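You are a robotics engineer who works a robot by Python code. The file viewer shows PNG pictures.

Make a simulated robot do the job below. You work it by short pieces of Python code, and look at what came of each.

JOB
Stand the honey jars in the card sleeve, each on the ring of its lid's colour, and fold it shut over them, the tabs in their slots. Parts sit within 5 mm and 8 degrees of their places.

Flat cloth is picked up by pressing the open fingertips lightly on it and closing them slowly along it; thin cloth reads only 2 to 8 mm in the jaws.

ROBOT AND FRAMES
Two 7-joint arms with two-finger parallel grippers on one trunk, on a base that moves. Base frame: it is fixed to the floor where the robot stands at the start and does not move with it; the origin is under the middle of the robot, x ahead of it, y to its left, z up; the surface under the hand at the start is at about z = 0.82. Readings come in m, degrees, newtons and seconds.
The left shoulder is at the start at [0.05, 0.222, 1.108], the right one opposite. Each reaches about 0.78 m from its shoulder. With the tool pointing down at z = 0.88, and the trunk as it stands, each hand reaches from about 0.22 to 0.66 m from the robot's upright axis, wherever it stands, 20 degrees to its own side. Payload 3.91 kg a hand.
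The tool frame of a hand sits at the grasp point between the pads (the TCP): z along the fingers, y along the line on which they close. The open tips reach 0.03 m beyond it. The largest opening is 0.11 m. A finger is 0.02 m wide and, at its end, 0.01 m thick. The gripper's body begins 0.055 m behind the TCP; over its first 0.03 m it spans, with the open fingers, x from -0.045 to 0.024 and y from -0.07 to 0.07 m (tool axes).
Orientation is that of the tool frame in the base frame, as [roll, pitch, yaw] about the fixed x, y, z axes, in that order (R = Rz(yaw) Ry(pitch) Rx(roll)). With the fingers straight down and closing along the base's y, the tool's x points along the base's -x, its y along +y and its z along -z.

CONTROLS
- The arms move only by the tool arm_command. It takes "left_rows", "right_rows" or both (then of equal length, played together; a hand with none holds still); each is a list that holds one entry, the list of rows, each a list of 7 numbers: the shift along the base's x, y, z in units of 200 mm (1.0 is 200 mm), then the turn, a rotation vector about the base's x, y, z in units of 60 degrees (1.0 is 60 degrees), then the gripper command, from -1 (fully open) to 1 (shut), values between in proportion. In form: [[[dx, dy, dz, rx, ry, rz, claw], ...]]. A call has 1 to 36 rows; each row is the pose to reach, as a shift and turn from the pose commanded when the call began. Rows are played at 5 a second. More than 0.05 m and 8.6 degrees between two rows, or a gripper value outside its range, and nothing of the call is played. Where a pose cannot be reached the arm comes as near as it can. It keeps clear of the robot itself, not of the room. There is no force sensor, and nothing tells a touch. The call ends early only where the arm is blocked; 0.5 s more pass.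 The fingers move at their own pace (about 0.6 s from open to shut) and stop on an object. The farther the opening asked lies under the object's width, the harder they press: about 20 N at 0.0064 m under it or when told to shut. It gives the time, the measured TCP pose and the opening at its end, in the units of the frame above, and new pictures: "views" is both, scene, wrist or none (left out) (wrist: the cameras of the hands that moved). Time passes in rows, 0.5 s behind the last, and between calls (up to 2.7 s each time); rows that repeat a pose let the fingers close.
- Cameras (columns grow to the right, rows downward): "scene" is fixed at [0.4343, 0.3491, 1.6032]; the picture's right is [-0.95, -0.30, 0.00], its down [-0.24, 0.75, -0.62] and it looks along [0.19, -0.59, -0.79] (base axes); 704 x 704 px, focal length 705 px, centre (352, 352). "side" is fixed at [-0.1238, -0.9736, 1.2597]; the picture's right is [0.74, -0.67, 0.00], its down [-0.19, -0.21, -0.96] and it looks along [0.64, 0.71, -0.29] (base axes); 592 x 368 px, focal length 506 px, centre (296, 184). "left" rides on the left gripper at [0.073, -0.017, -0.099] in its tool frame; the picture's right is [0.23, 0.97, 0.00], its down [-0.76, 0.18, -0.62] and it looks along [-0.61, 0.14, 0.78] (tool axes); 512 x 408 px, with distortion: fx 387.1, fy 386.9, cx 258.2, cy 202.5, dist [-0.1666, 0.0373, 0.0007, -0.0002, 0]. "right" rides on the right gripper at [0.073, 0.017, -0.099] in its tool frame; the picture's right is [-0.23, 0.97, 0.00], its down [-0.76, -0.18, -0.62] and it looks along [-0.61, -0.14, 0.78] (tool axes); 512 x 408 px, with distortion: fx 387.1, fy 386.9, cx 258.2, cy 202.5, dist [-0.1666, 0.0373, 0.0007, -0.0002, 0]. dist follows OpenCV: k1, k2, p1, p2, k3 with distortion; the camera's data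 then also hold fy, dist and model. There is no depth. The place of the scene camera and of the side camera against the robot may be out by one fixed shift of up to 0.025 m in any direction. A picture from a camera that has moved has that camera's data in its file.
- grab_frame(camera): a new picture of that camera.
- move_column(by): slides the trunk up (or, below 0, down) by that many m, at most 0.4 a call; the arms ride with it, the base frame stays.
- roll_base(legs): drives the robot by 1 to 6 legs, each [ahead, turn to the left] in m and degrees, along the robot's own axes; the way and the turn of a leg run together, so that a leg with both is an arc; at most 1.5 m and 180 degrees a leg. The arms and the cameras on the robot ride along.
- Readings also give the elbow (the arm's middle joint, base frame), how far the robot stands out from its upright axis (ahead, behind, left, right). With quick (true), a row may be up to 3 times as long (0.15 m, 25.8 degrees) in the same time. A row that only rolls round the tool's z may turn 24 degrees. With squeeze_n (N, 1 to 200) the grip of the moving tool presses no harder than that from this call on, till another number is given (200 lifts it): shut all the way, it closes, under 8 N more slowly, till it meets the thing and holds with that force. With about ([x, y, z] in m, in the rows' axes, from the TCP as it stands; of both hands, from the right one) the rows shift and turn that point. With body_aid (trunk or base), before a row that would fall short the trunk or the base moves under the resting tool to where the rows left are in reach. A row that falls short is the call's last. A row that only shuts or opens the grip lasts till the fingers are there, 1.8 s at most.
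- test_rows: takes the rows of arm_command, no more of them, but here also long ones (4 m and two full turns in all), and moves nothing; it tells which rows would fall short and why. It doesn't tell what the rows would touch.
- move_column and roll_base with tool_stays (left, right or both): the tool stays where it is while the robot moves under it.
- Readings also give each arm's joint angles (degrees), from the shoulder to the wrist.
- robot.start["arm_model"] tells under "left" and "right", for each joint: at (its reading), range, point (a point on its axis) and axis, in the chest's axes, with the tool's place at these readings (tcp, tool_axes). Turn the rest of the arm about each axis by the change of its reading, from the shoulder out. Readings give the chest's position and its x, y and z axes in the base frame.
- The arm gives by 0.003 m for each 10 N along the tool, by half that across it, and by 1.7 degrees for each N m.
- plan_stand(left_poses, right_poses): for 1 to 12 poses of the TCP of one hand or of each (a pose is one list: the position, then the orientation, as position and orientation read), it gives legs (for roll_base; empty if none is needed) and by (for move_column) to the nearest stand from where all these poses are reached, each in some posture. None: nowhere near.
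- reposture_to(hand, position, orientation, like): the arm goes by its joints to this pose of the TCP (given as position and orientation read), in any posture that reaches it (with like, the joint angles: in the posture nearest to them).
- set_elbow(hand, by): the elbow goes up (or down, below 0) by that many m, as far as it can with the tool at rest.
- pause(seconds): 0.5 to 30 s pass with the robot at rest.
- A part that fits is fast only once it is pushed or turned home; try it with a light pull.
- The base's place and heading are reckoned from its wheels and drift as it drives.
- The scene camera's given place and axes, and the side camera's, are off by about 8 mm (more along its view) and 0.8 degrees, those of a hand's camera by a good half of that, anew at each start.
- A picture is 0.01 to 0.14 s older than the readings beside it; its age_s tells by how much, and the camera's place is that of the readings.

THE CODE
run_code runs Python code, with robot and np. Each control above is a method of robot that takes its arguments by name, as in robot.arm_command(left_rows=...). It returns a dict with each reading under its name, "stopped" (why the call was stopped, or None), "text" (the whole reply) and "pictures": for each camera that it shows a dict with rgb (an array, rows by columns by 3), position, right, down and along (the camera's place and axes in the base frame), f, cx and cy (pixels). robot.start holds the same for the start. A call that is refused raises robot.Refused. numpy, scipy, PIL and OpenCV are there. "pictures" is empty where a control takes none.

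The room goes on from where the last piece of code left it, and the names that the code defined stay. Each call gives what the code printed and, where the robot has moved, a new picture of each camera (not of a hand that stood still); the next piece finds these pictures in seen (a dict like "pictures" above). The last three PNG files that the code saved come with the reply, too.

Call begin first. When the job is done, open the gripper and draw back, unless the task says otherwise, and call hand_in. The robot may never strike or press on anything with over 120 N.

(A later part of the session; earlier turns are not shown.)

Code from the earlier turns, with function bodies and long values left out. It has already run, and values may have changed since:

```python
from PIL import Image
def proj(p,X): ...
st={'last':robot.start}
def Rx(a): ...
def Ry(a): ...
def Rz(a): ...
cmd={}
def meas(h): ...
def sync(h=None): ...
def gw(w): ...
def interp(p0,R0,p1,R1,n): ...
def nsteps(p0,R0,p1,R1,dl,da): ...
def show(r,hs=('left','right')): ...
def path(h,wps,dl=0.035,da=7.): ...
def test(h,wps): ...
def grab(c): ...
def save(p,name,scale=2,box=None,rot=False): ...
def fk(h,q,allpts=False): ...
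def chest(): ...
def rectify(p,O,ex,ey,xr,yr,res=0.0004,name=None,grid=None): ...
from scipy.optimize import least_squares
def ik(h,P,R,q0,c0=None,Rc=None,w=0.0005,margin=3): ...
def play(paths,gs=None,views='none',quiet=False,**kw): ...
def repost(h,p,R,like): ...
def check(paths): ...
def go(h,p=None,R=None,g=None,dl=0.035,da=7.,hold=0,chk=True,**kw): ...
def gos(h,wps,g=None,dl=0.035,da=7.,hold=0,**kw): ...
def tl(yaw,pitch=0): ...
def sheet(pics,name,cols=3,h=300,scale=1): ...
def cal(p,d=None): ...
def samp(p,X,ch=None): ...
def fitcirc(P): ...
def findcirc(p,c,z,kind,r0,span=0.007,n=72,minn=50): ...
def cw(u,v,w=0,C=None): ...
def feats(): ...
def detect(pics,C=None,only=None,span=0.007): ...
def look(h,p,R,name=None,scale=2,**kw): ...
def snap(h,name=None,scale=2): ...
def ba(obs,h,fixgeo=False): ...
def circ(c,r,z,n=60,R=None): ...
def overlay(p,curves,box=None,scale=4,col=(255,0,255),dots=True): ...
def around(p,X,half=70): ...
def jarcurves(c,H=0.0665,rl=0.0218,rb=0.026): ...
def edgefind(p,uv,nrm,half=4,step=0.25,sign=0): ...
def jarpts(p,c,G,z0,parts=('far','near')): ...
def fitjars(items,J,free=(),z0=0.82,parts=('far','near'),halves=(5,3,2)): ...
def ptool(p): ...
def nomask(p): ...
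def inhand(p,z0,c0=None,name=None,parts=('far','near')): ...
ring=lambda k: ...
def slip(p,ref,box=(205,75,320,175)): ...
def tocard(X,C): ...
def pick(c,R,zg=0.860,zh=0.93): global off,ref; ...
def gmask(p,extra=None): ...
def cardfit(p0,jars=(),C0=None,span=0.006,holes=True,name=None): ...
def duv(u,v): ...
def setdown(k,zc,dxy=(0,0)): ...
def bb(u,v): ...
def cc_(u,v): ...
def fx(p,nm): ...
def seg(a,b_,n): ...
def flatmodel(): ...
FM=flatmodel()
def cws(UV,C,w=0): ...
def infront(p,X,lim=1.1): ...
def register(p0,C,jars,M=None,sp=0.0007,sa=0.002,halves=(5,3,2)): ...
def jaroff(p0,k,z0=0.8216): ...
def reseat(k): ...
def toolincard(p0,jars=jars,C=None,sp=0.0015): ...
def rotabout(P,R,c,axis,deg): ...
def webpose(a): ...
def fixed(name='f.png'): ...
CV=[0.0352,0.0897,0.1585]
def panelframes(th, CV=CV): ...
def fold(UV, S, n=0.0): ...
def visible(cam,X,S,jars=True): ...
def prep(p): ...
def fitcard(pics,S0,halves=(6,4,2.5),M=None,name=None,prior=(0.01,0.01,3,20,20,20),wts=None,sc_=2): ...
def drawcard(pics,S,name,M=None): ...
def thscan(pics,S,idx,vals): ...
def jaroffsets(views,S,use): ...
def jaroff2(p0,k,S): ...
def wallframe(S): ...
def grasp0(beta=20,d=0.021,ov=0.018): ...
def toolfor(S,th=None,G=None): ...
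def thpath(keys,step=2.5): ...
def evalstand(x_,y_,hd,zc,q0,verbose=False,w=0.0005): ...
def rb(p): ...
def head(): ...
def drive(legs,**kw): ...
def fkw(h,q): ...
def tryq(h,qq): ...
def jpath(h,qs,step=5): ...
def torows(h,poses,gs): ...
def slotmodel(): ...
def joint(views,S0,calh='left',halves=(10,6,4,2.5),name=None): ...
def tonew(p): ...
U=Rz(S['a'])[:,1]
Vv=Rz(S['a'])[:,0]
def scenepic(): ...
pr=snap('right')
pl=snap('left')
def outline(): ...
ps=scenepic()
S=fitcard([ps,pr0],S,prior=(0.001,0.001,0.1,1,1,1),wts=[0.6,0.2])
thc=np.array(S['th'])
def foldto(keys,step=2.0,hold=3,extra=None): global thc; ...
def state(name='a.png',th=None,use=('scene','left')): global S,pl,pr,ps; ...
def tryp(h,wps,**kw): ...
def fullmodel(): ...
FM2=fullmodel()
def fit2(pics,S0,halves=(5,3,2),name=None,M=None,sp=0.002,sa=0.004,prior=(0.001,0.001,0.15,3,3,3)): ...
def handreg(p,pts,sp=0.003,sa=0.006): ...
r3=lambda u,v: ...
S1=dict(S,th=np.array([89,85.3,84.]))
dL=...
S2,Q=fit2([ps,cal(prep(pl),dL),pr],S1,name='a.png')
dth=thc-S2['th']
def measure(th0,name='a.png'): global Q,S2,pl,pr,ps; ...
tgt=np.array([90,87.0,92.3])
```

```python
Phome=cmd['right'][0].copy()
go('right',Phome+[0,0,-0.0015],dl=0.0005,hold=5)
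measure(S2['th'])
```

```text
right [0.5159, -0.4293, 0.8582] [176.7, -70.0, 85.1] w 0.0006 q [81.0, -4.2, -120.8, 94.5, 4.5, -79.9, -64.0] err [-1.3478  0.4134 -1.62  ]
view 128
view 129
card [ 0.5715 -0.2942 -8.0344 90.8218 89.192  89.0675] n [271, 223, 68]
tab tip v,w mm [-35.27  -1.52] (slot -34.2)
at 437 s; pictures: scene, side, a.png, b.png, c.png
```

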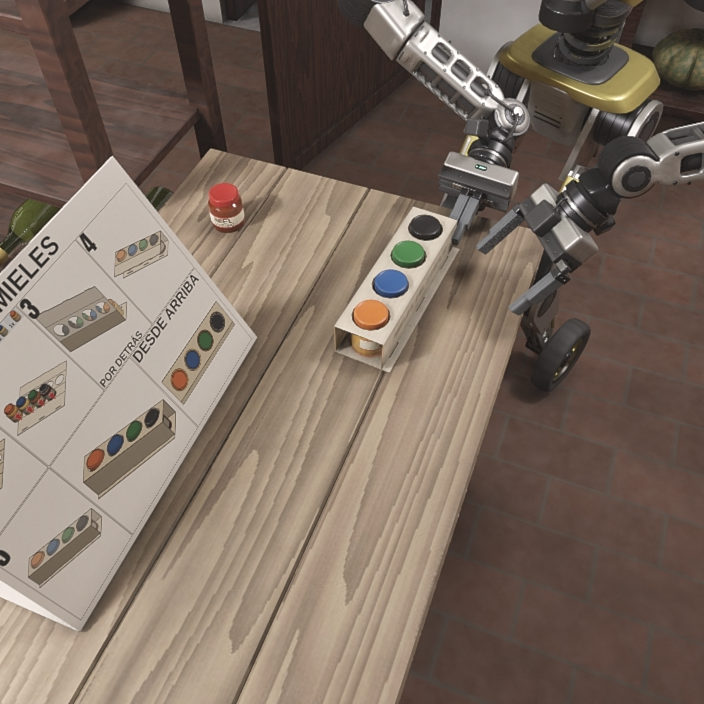

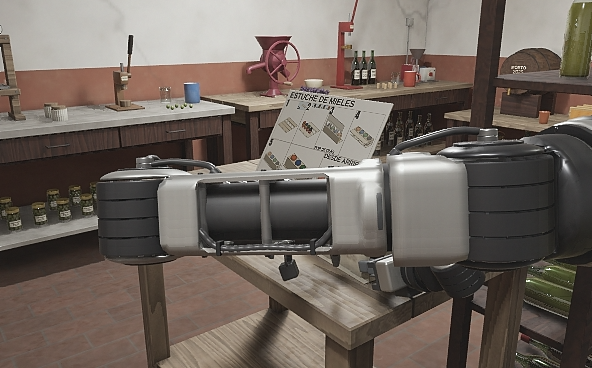

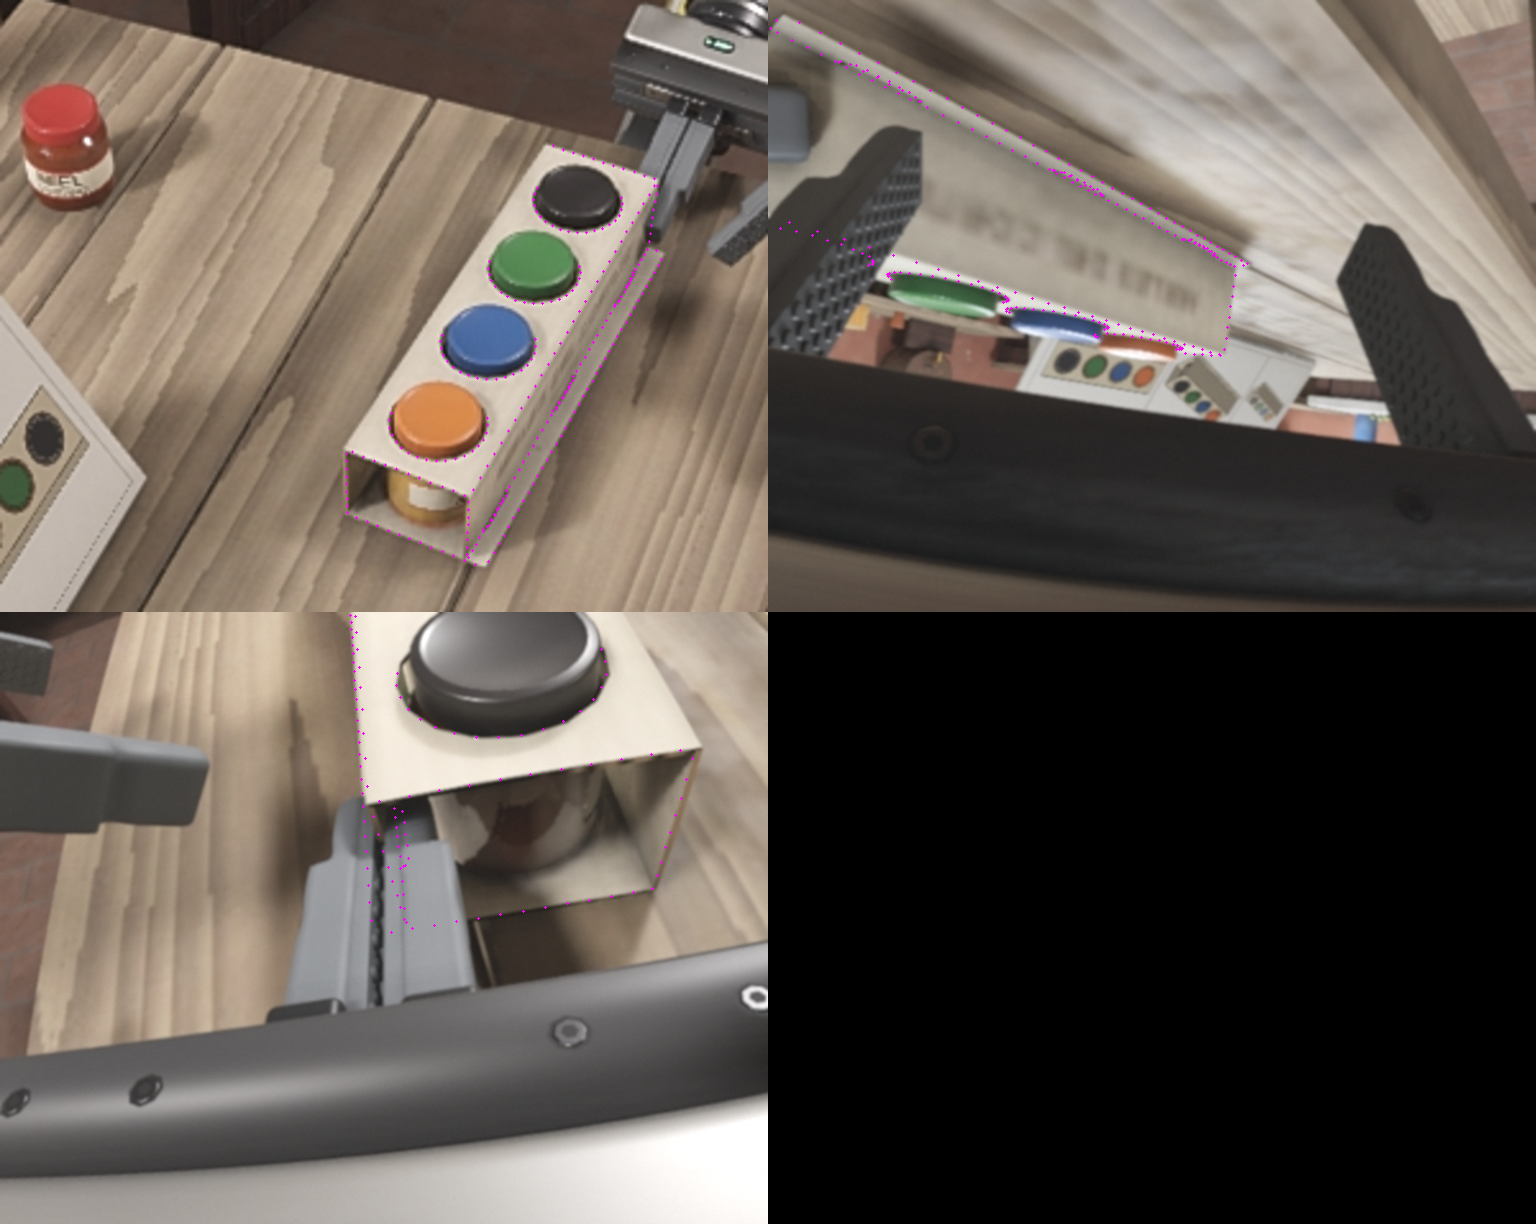

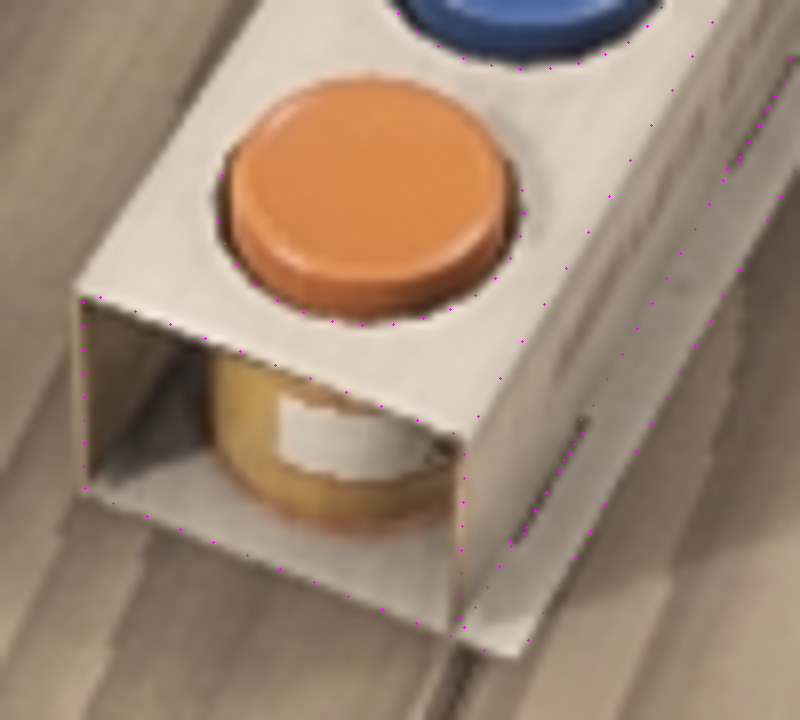

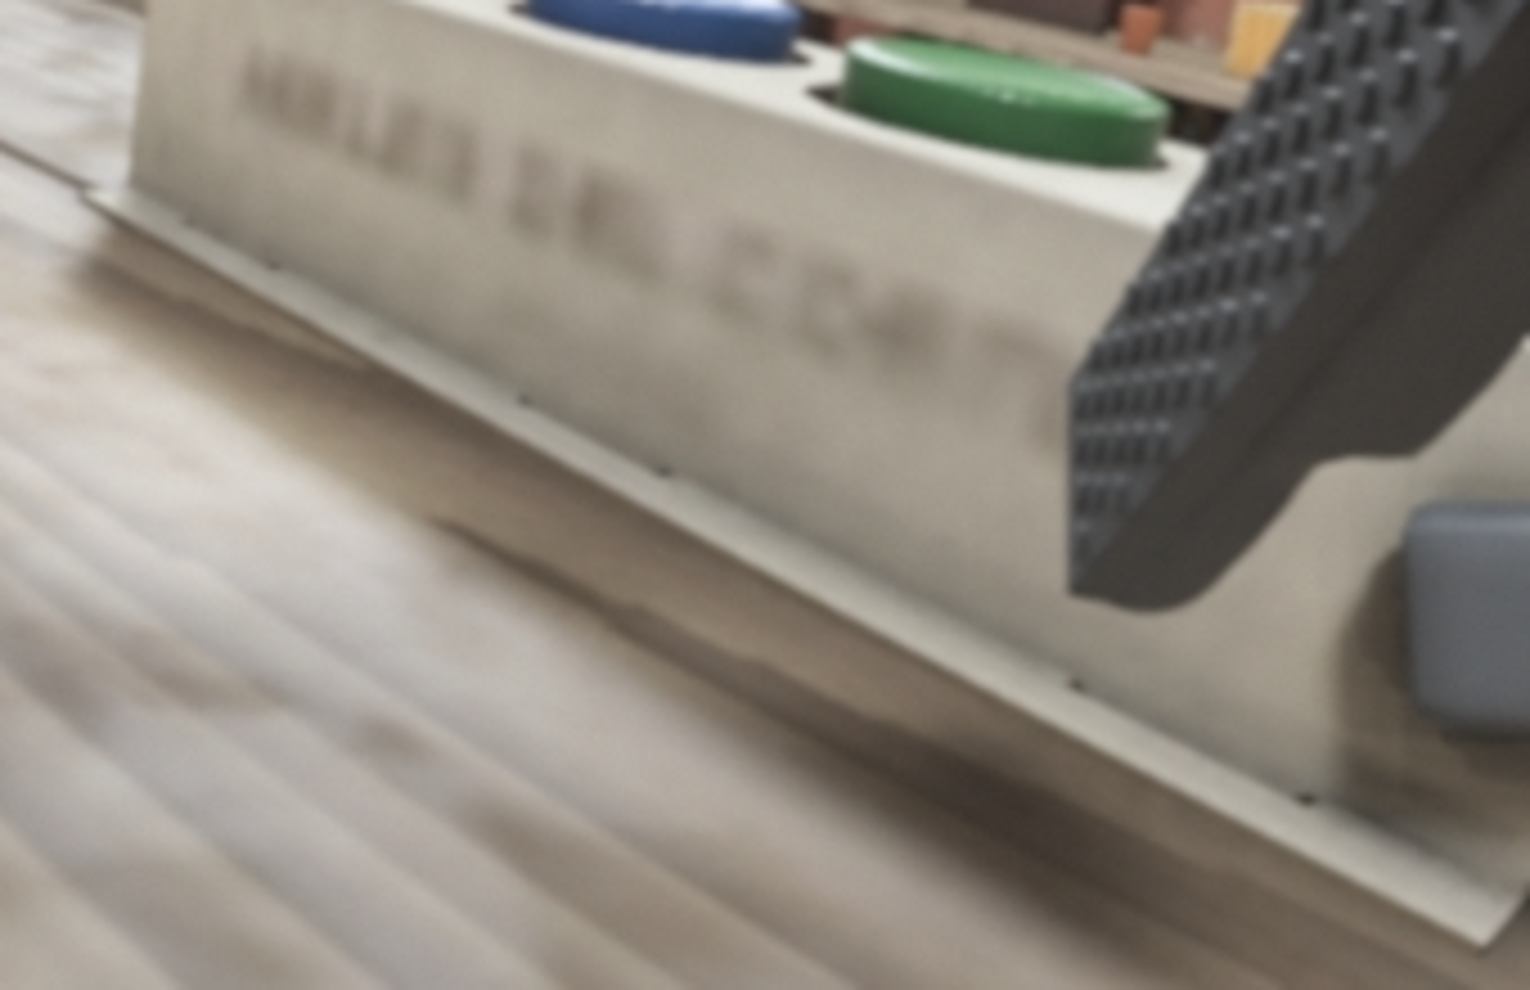

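```python
go('right',Phome+[0,0,-0.003],dl=0.0005,hold=4)
pdown=snap('left')
go('right',Phome+[0,0,0.002],dl=0.0006,hold=4)
pup=snap('left'); pr=snap('right')
i1=Image.fromarray(pdown['rgb']).crop((0,0,340,220)).resize((1190,770),Image.BICUBIC).rotate(180)
i2=Image.fromarray(pup['rgb']).crop((0,0,340,220)).resize((1190,770),Image.BICUBIC).rotate(180)
Image.fromarray(np.vstack([np.array(i1),np.array(i2)])).save('a.png'); save(pr,'b.png',2)
```

```text
right [0.5172, -0.431, 0.8586] [176.3, -69.9, 85.5] w 0.0006 q [80.9, -4.3, -120.9, 94.3, 4.4, -79.9, -64.1] err [-0.0478 -1.2866  0.28  ]
view 130
right [0.5168, -0.4298, 0.8619] [176.8, -70.1, 85.2] w 0.0006 q [81.3, -4.0, -120.5, 95.0, 4.7, -80.0, -64.3] err [-0.4478 -0.0866 -1.42  ]
view 131
view 132
at 441 s; pictures: scene, right, side, a.png, b.png
```

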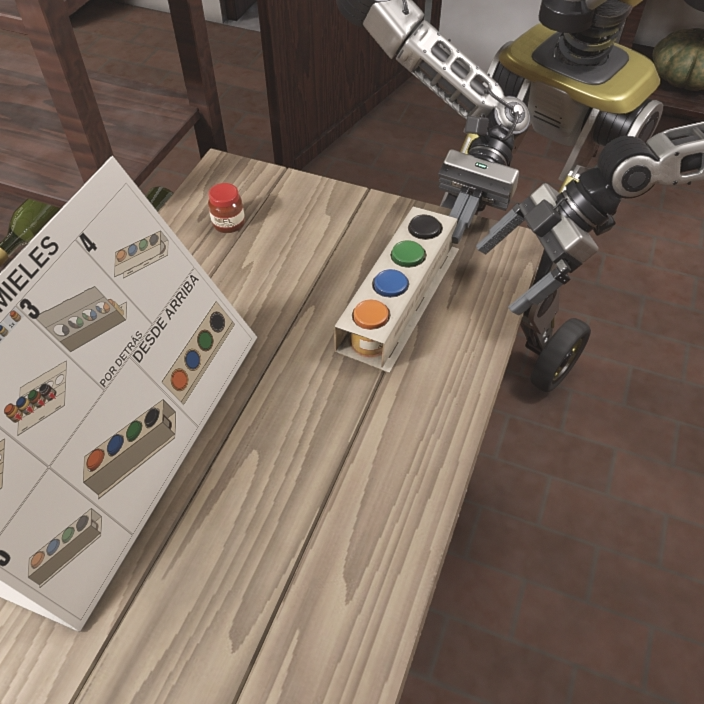

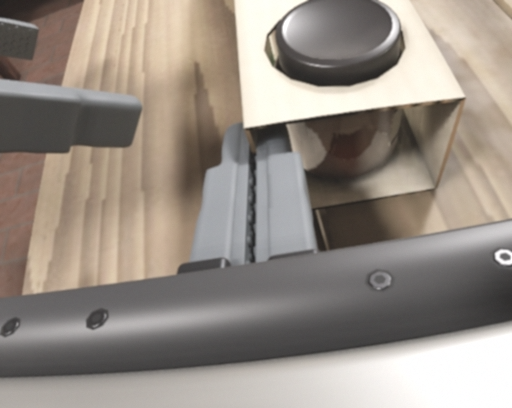

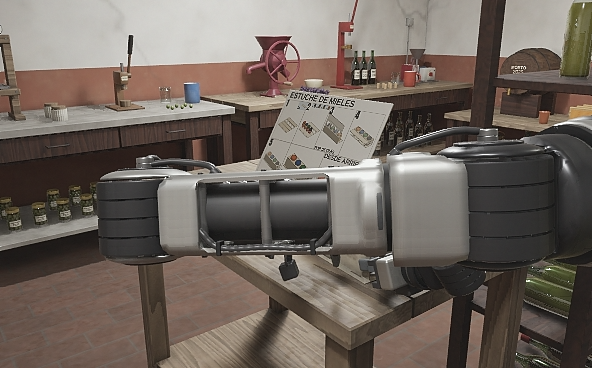

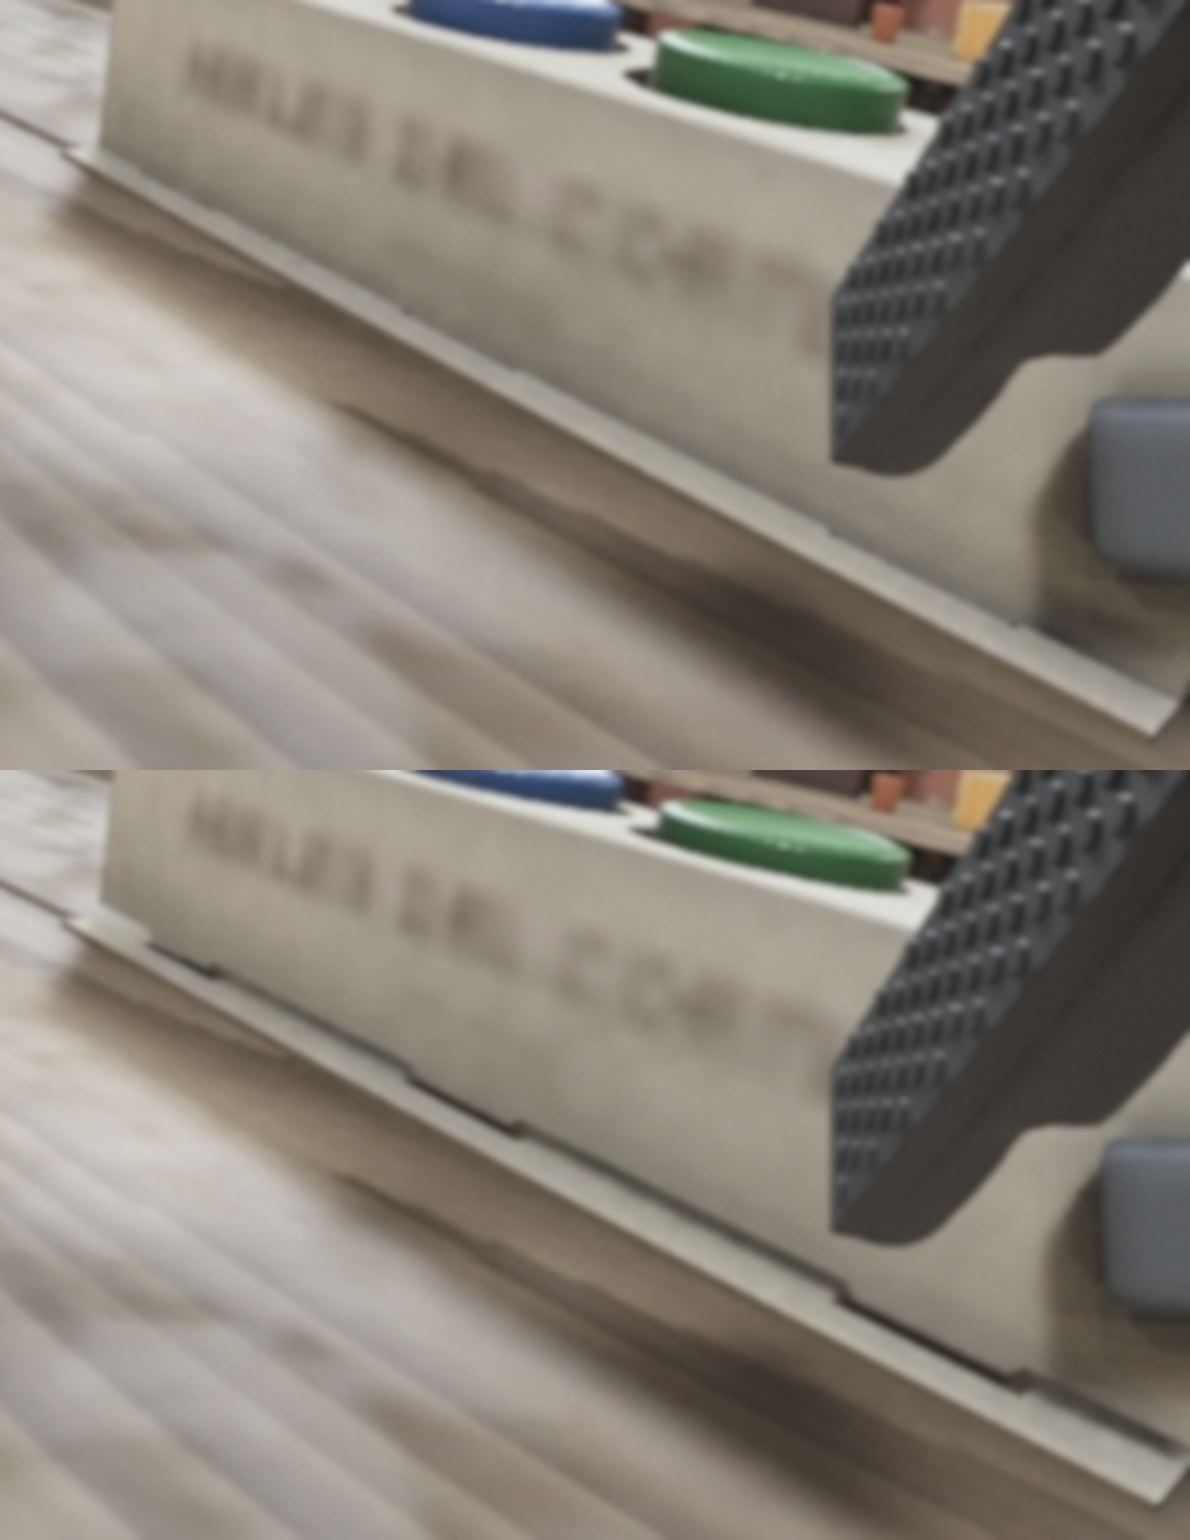

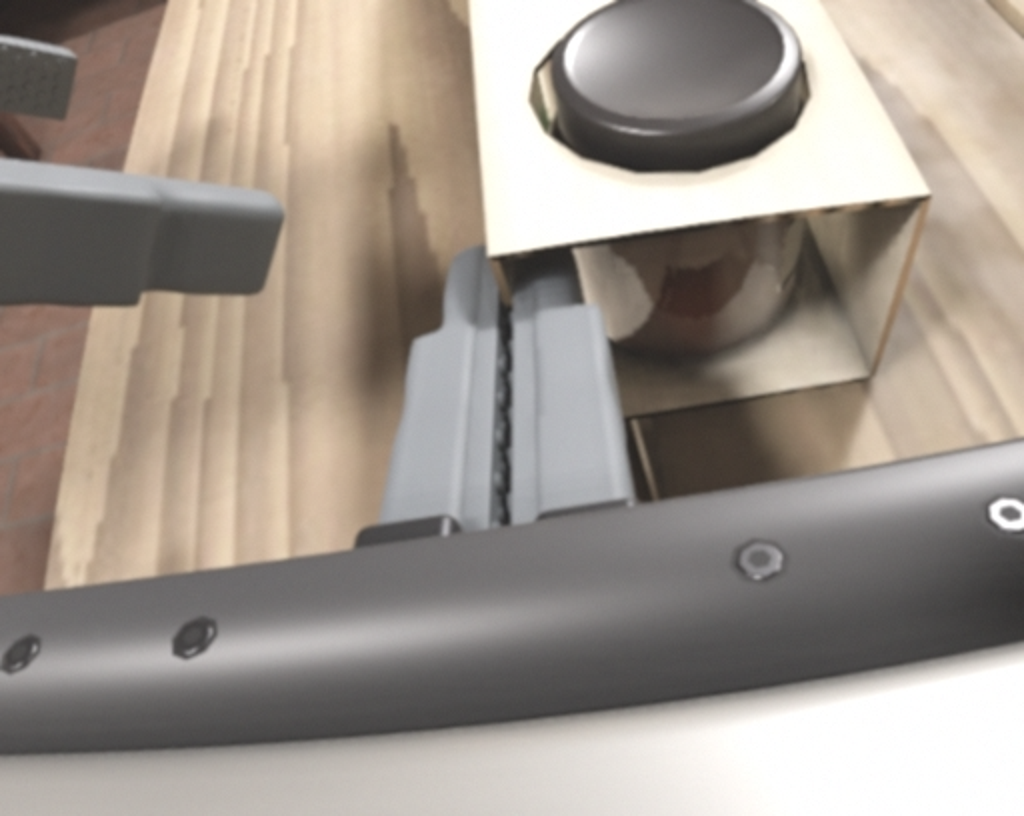

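```python
go('right',Phome+[0,0,-0.002],dl=0.0006,hold=4)
pdown=snap('left')
go('right',g=gw(0.0055),hold=6)
pup=snap('left'); pr=snap('right')
def two(a,b_,name='a.png'):
    i1=Image.fromarray(a['rgb']).crop((0,0,340,240)).resize((1020,720),Image.BICUBIC).rotate(180)
    i2=Image.fromarray(b_['rgb']).crop((0,0,340,240)).resize((1020,720),Image.BICUBIC).rotate(180)
    Image.fromarray(np.vstack([np.array(i1),np.array(i2)])).save(name)
two(pdown,pup); save(pr,'b.png',2)
```

```text
right [0.5179, -0.4306, 0.8585] [176.2, -69.9, 85.6] w 0.0006 q [80.8, -4.3, -120.9, 94.4, 4.3, -79.9, -64.2] err [ 0.6522 -0.8866 -0.82  ]
view 133
right [0.5175, -0.4302, 0.8569] [176.2, -69.9, 85.6] w 0.0062 q [80.7, -4.3, -121.0, 94.3, 4.2, -79.9, -64.1] err [ 0.2522 -0.4866 -2.42  ]
view 134
view 135
at 445 s; pictures: scene, right, side, a.png, b.png
```

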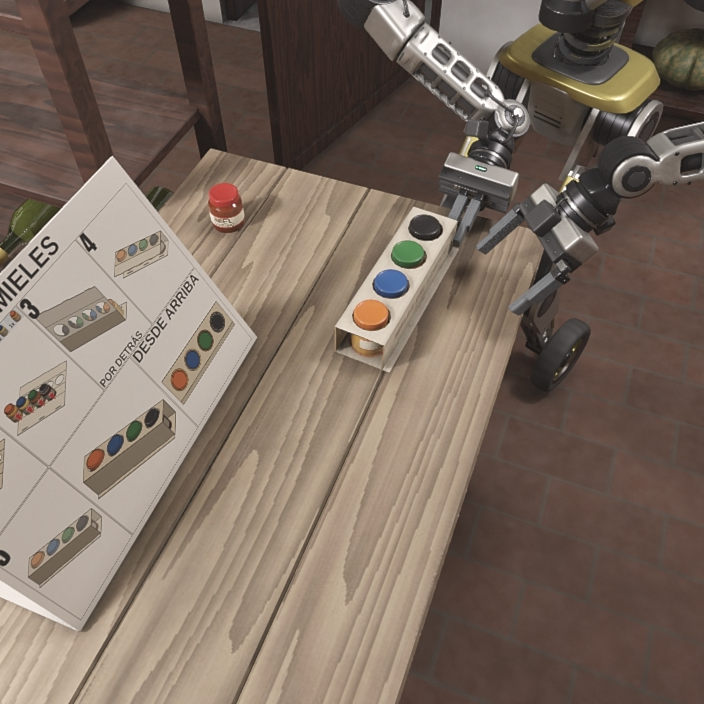

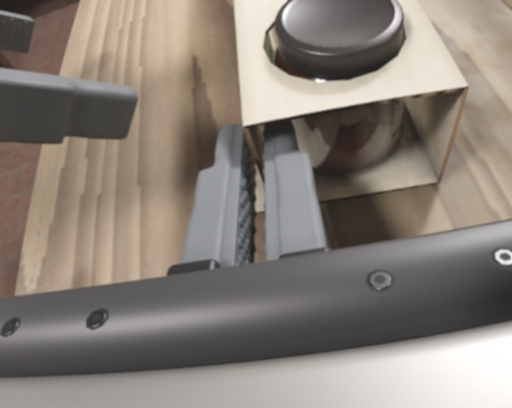

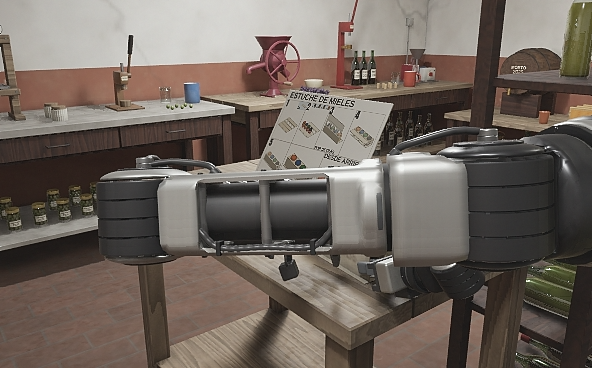

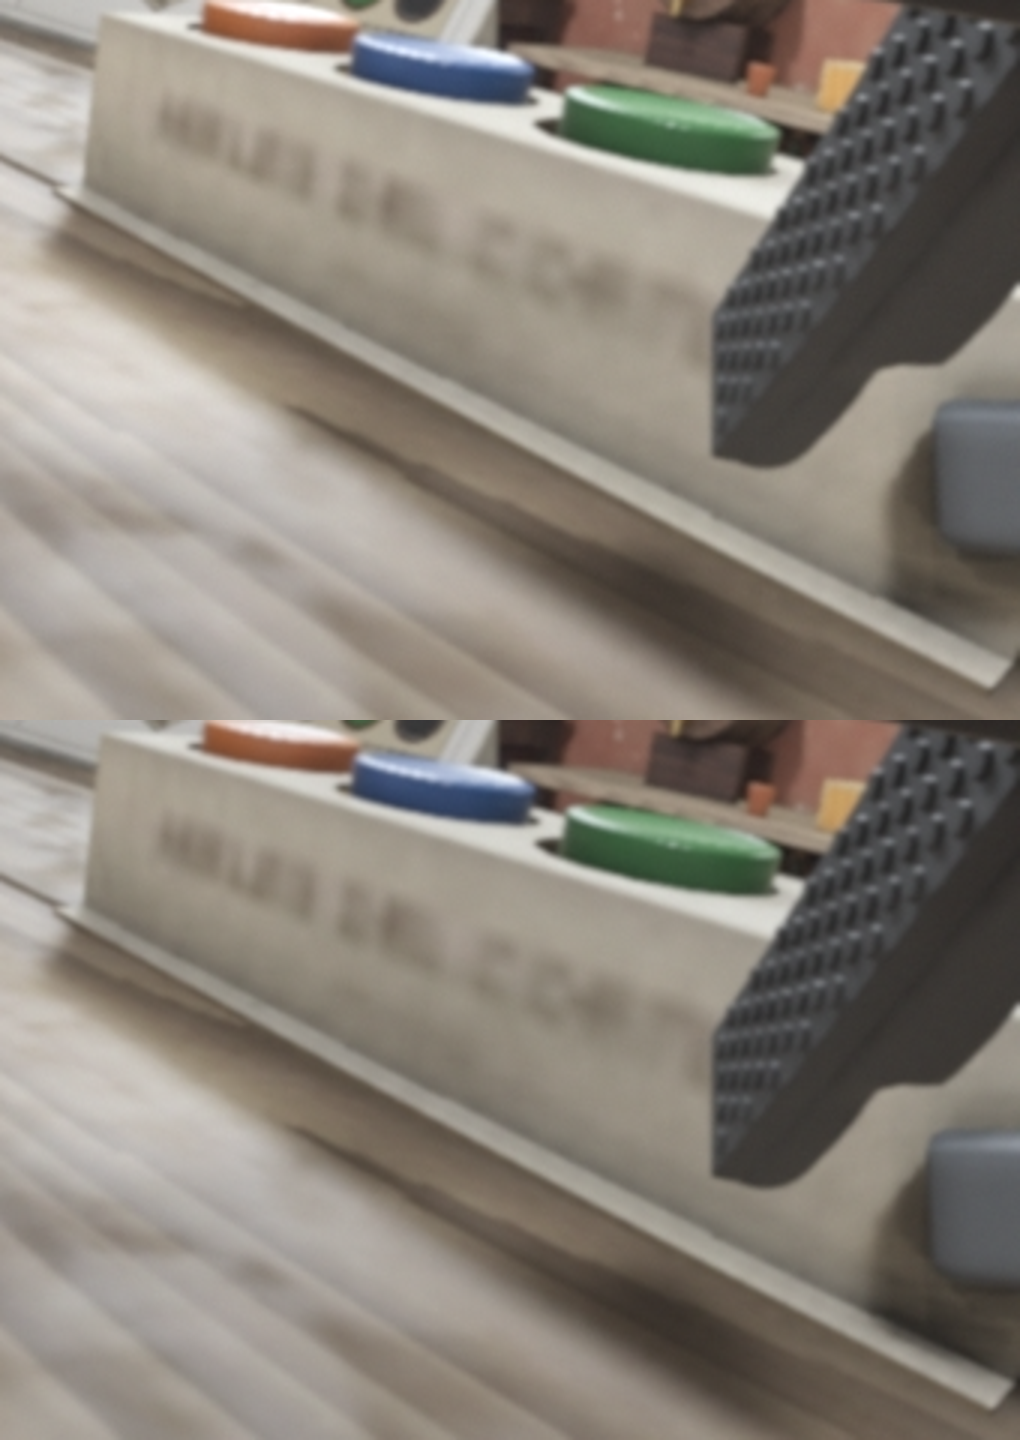

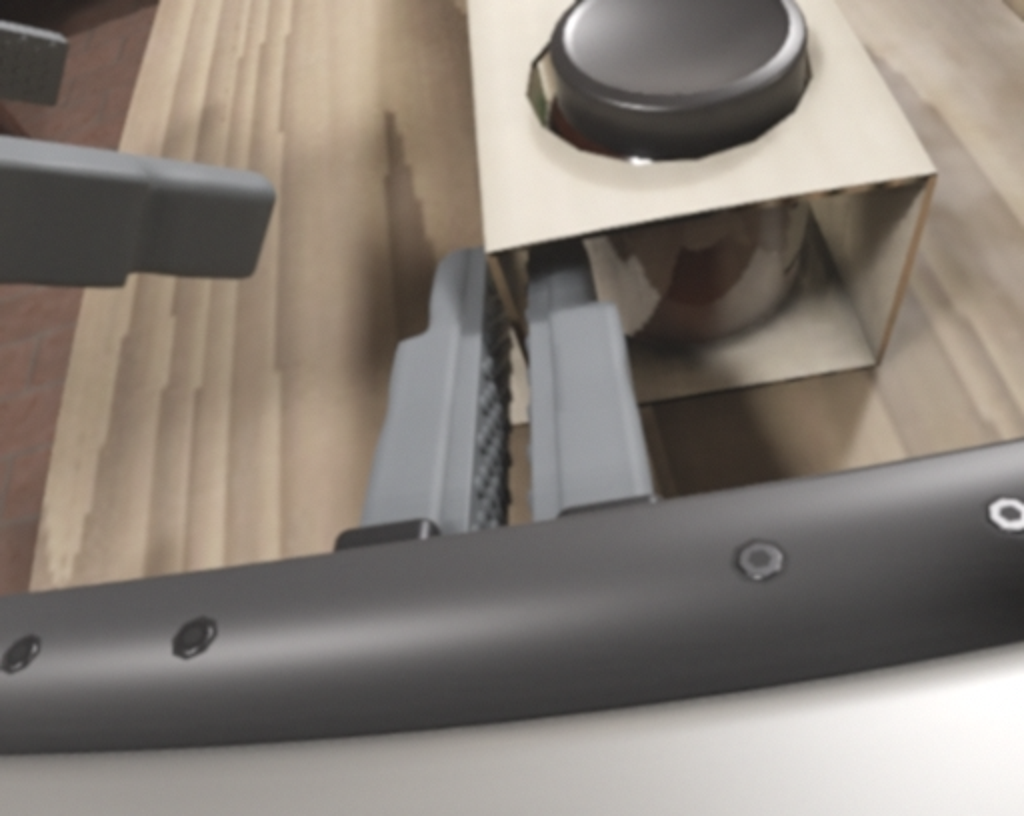

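```python
go('right',cmd['right'][0]-U*0.012+[0,0,0.001],dl=0.002,hold=1,quiet=True)
go('right',cmd['right'][0]-U*0.035+[0,0,0.004],dl=0.004,hold=2)
p0=snap('left')
r=robot.pause(seconds=10); st['last']=r
measure(S2['th'],name=None)
two(p0,pl); save(pr,'d.png',2)
```

```text
right [0.5117, -0.4755, 0.8637] [176.2, -69.9, 85.6] w 0.0062 q [80.2, -3.3, -121.4, 104.2, 3.1, -89.1, -63.2] err [ 1.0781  0.7441 -0.62  ]
view 136
view 137
view 138
card [ 0.572  -0.2942 -7.8623 92.3585 88.0506 89.4578] n [272, 207, 74]
tab tip v,w mm [-35.97  -2.04] (slot -34.2)
at 459 s; pictures: scene, right, side, c.png, a.png, d.png
```

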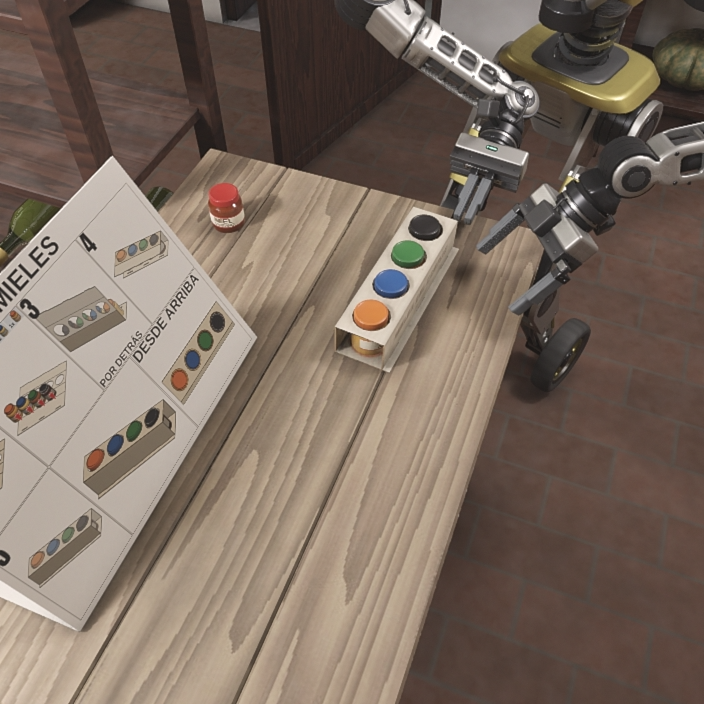

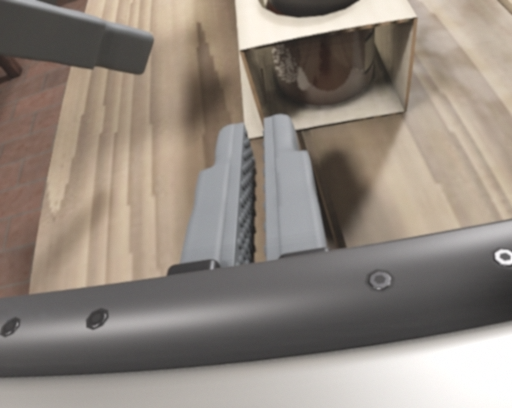

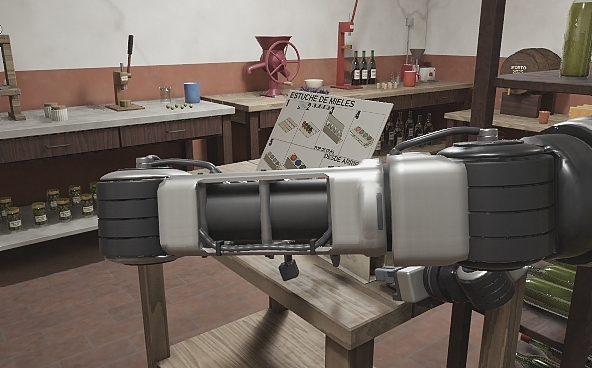

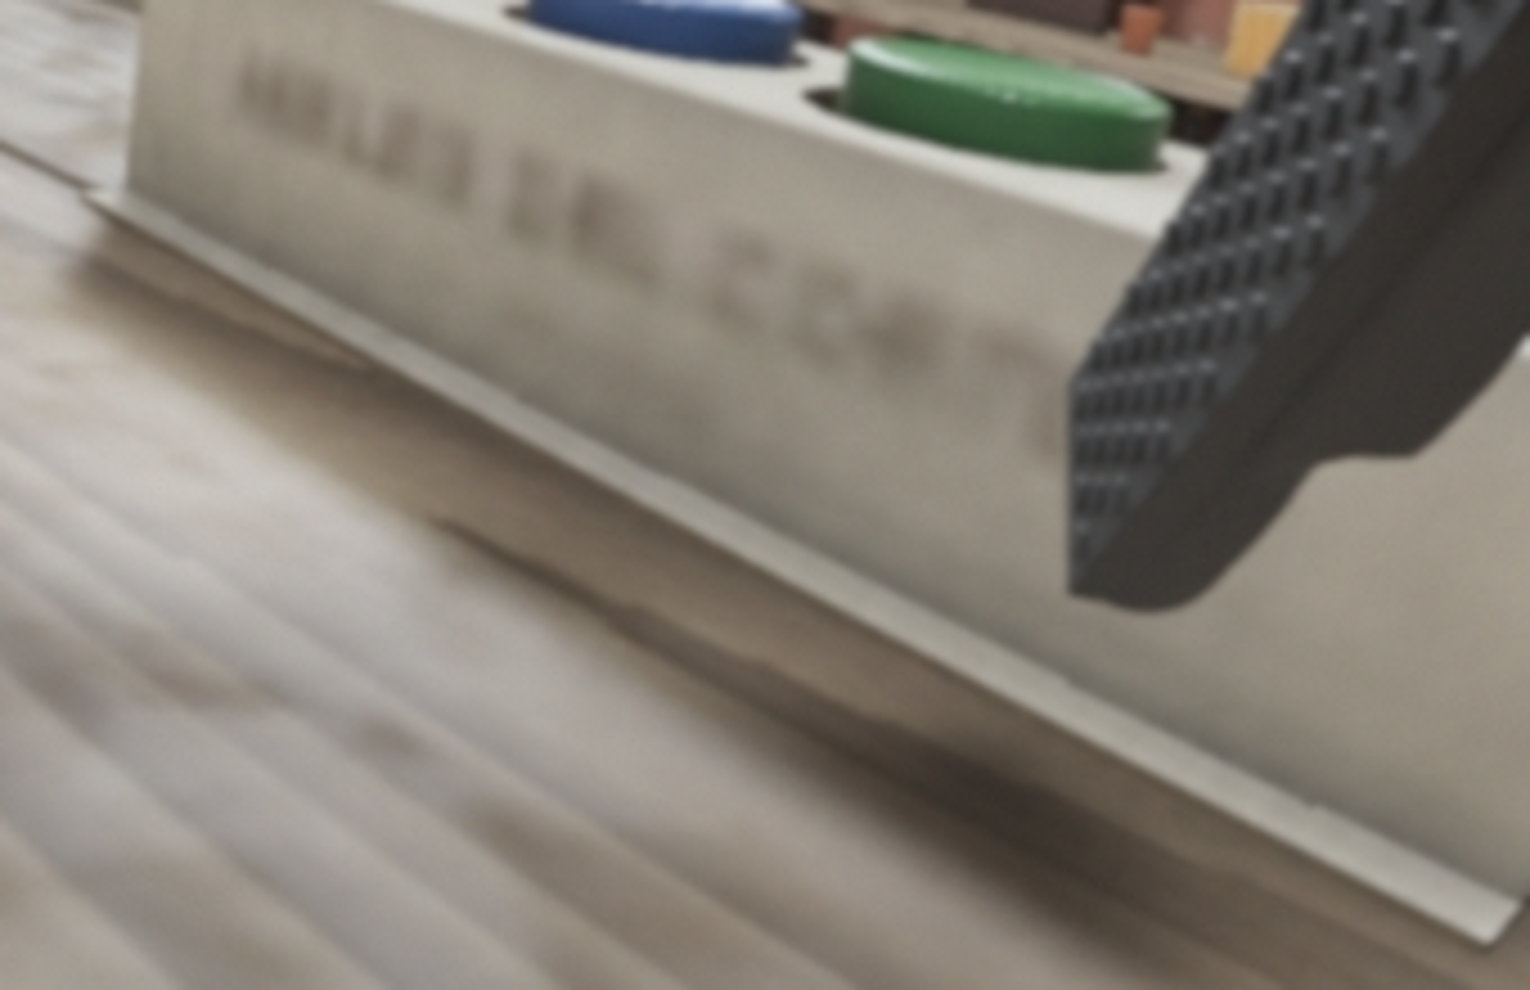

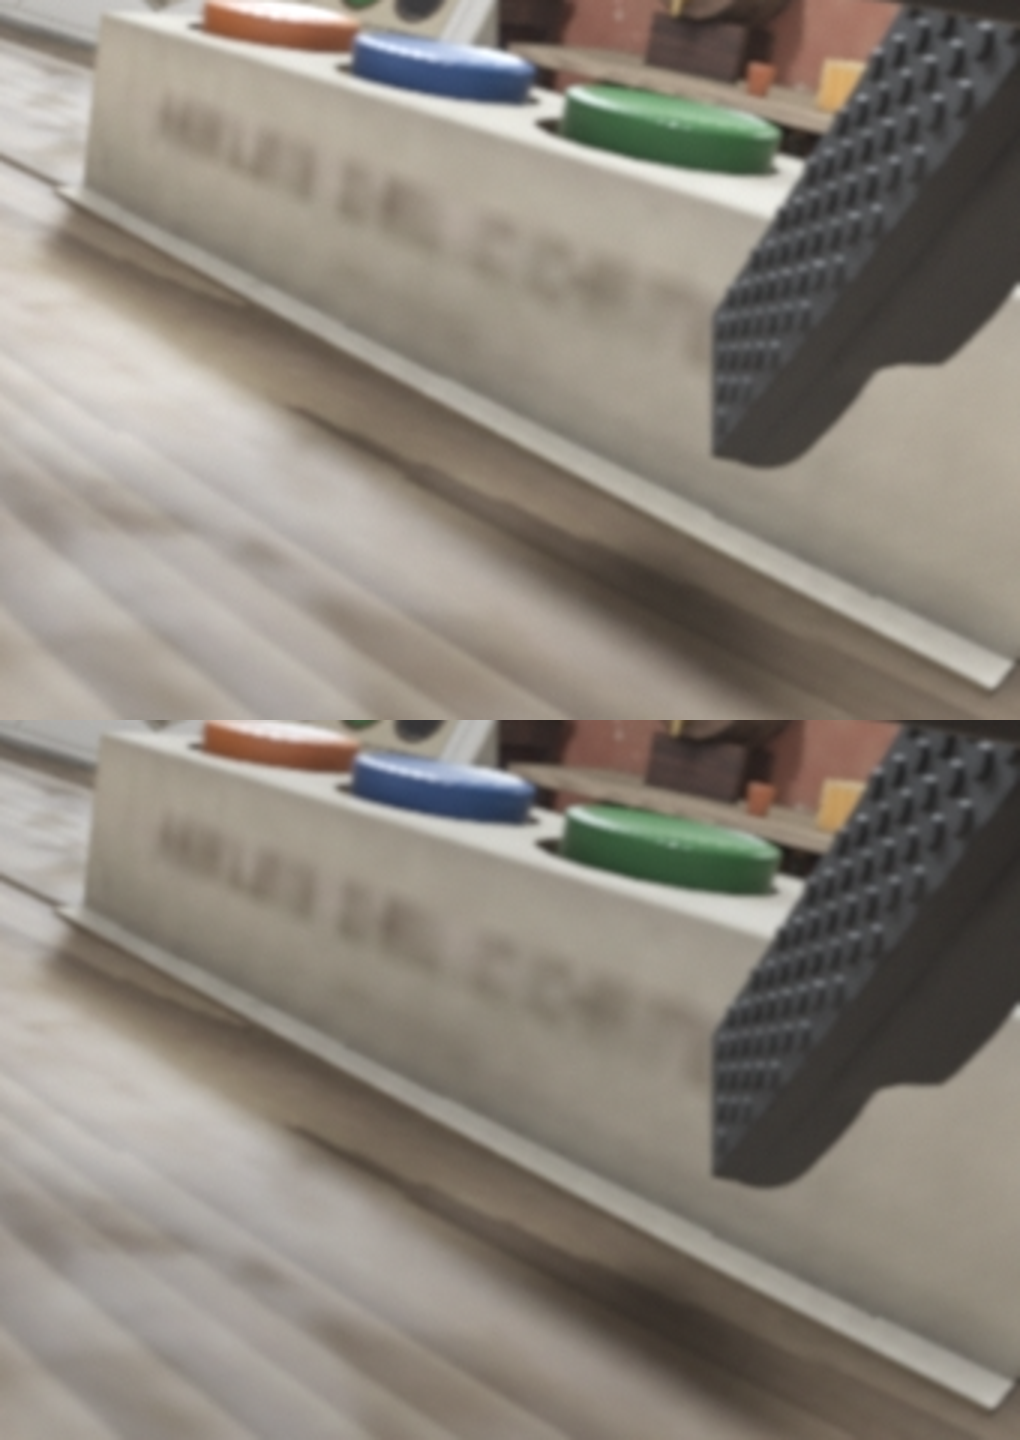

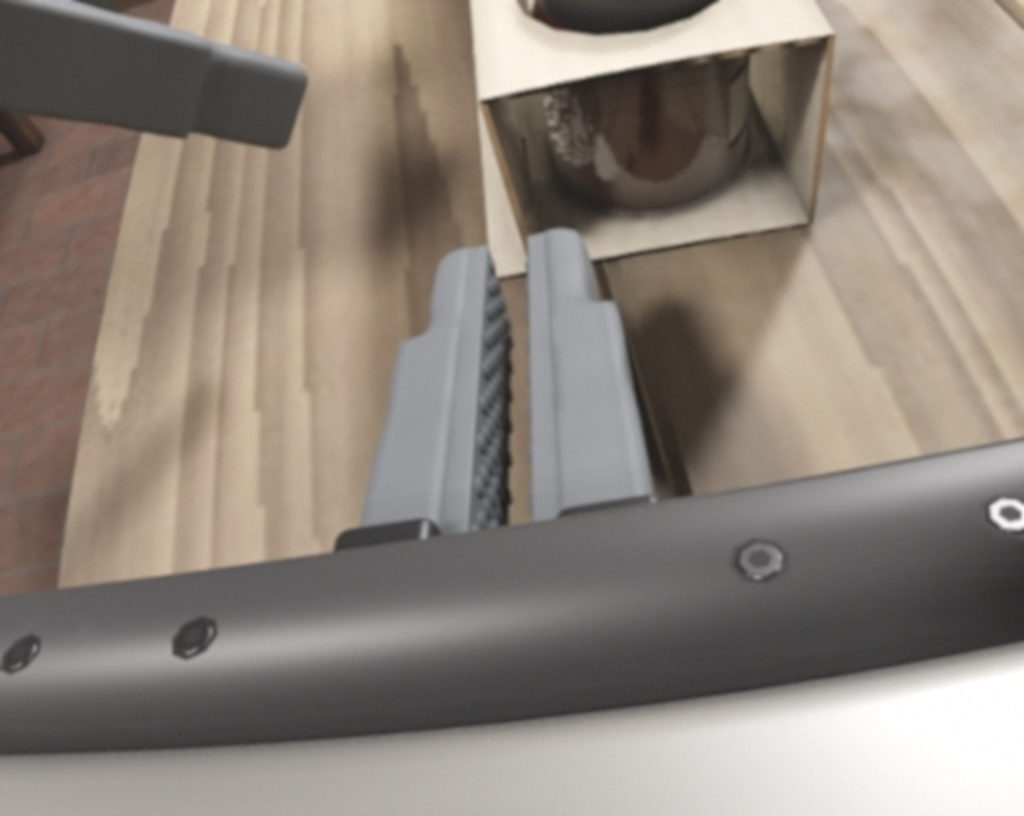

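```python
r=robot.pause(seconds=1)
print(r['text'][:2500])
print(S2)
```

```text
t: 460.0
left_position: [0.4238, -0.3427, 0.8846]
left_orientation: [179.9, 42.2, -146.9]
left_gripper_width: 0.1101
left_joint angles: [78.6, 65.0, -94.7, 108.1, -112.2, 36.3, -161.3]
left_elbow: [0.0655, -0.5369, 1.0939]
right_position: [0.5117, -0.4754, 0.8638]
right_orientation: [176.2, -69.9, 85.6]
right_gripper_width: 0.0062
right_joint angles: [80.2, -3.3, -121.4, 104.1, 3.1, -89.1, -63.2]
right_elbow: [0.7392, -0.6723, 1.0604]
trunk travel left (down, up): [-0.364, 0.119]
robot x, y, heading: [0.4278, -0.9031, 66.1]
stands out: [0.57, 0.293, 0.547, 0.293]
chest position: [0.43, -0.904, 1.1224]
chest axes: [[0.4028, 0.9153, 0.0], [-0.9153, 0.4028, 0.0], [0.0, 0.0, 1.0]]
{'o': array([ 0.572 , -0.2942,  0.8213]), 'a': np.float64(-7.862326243592155), 'th': array([92.3585, 88.0506, 89.4578])}
at 460 s; pictures: scene, side
```

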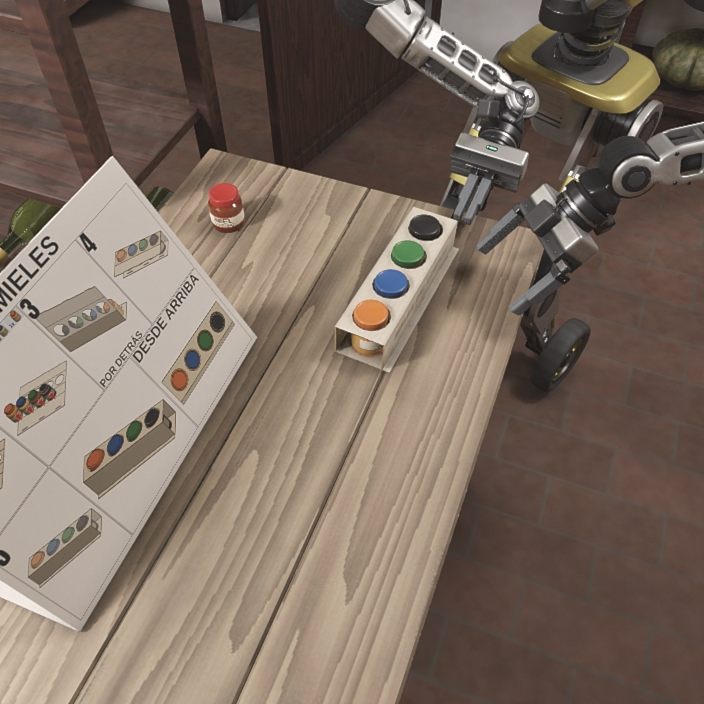

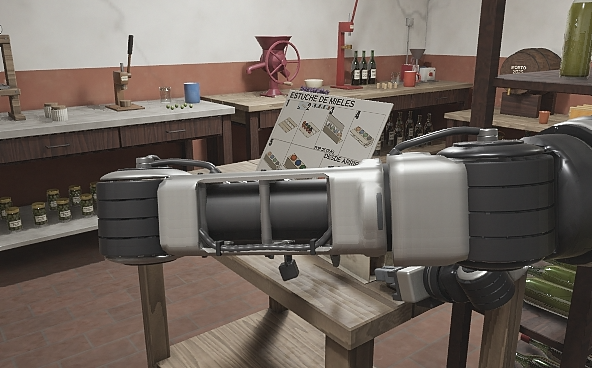

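```python
pl=snap('left','l.png',2.5)
pr=snap('right','r.png',2.5)
ps=grab('scene'); save(ps,'s.png',5,(310,190,480,390))
```

```text
view 139
view 140
at 460 s; pictures: l.png, r.png, s.png
```

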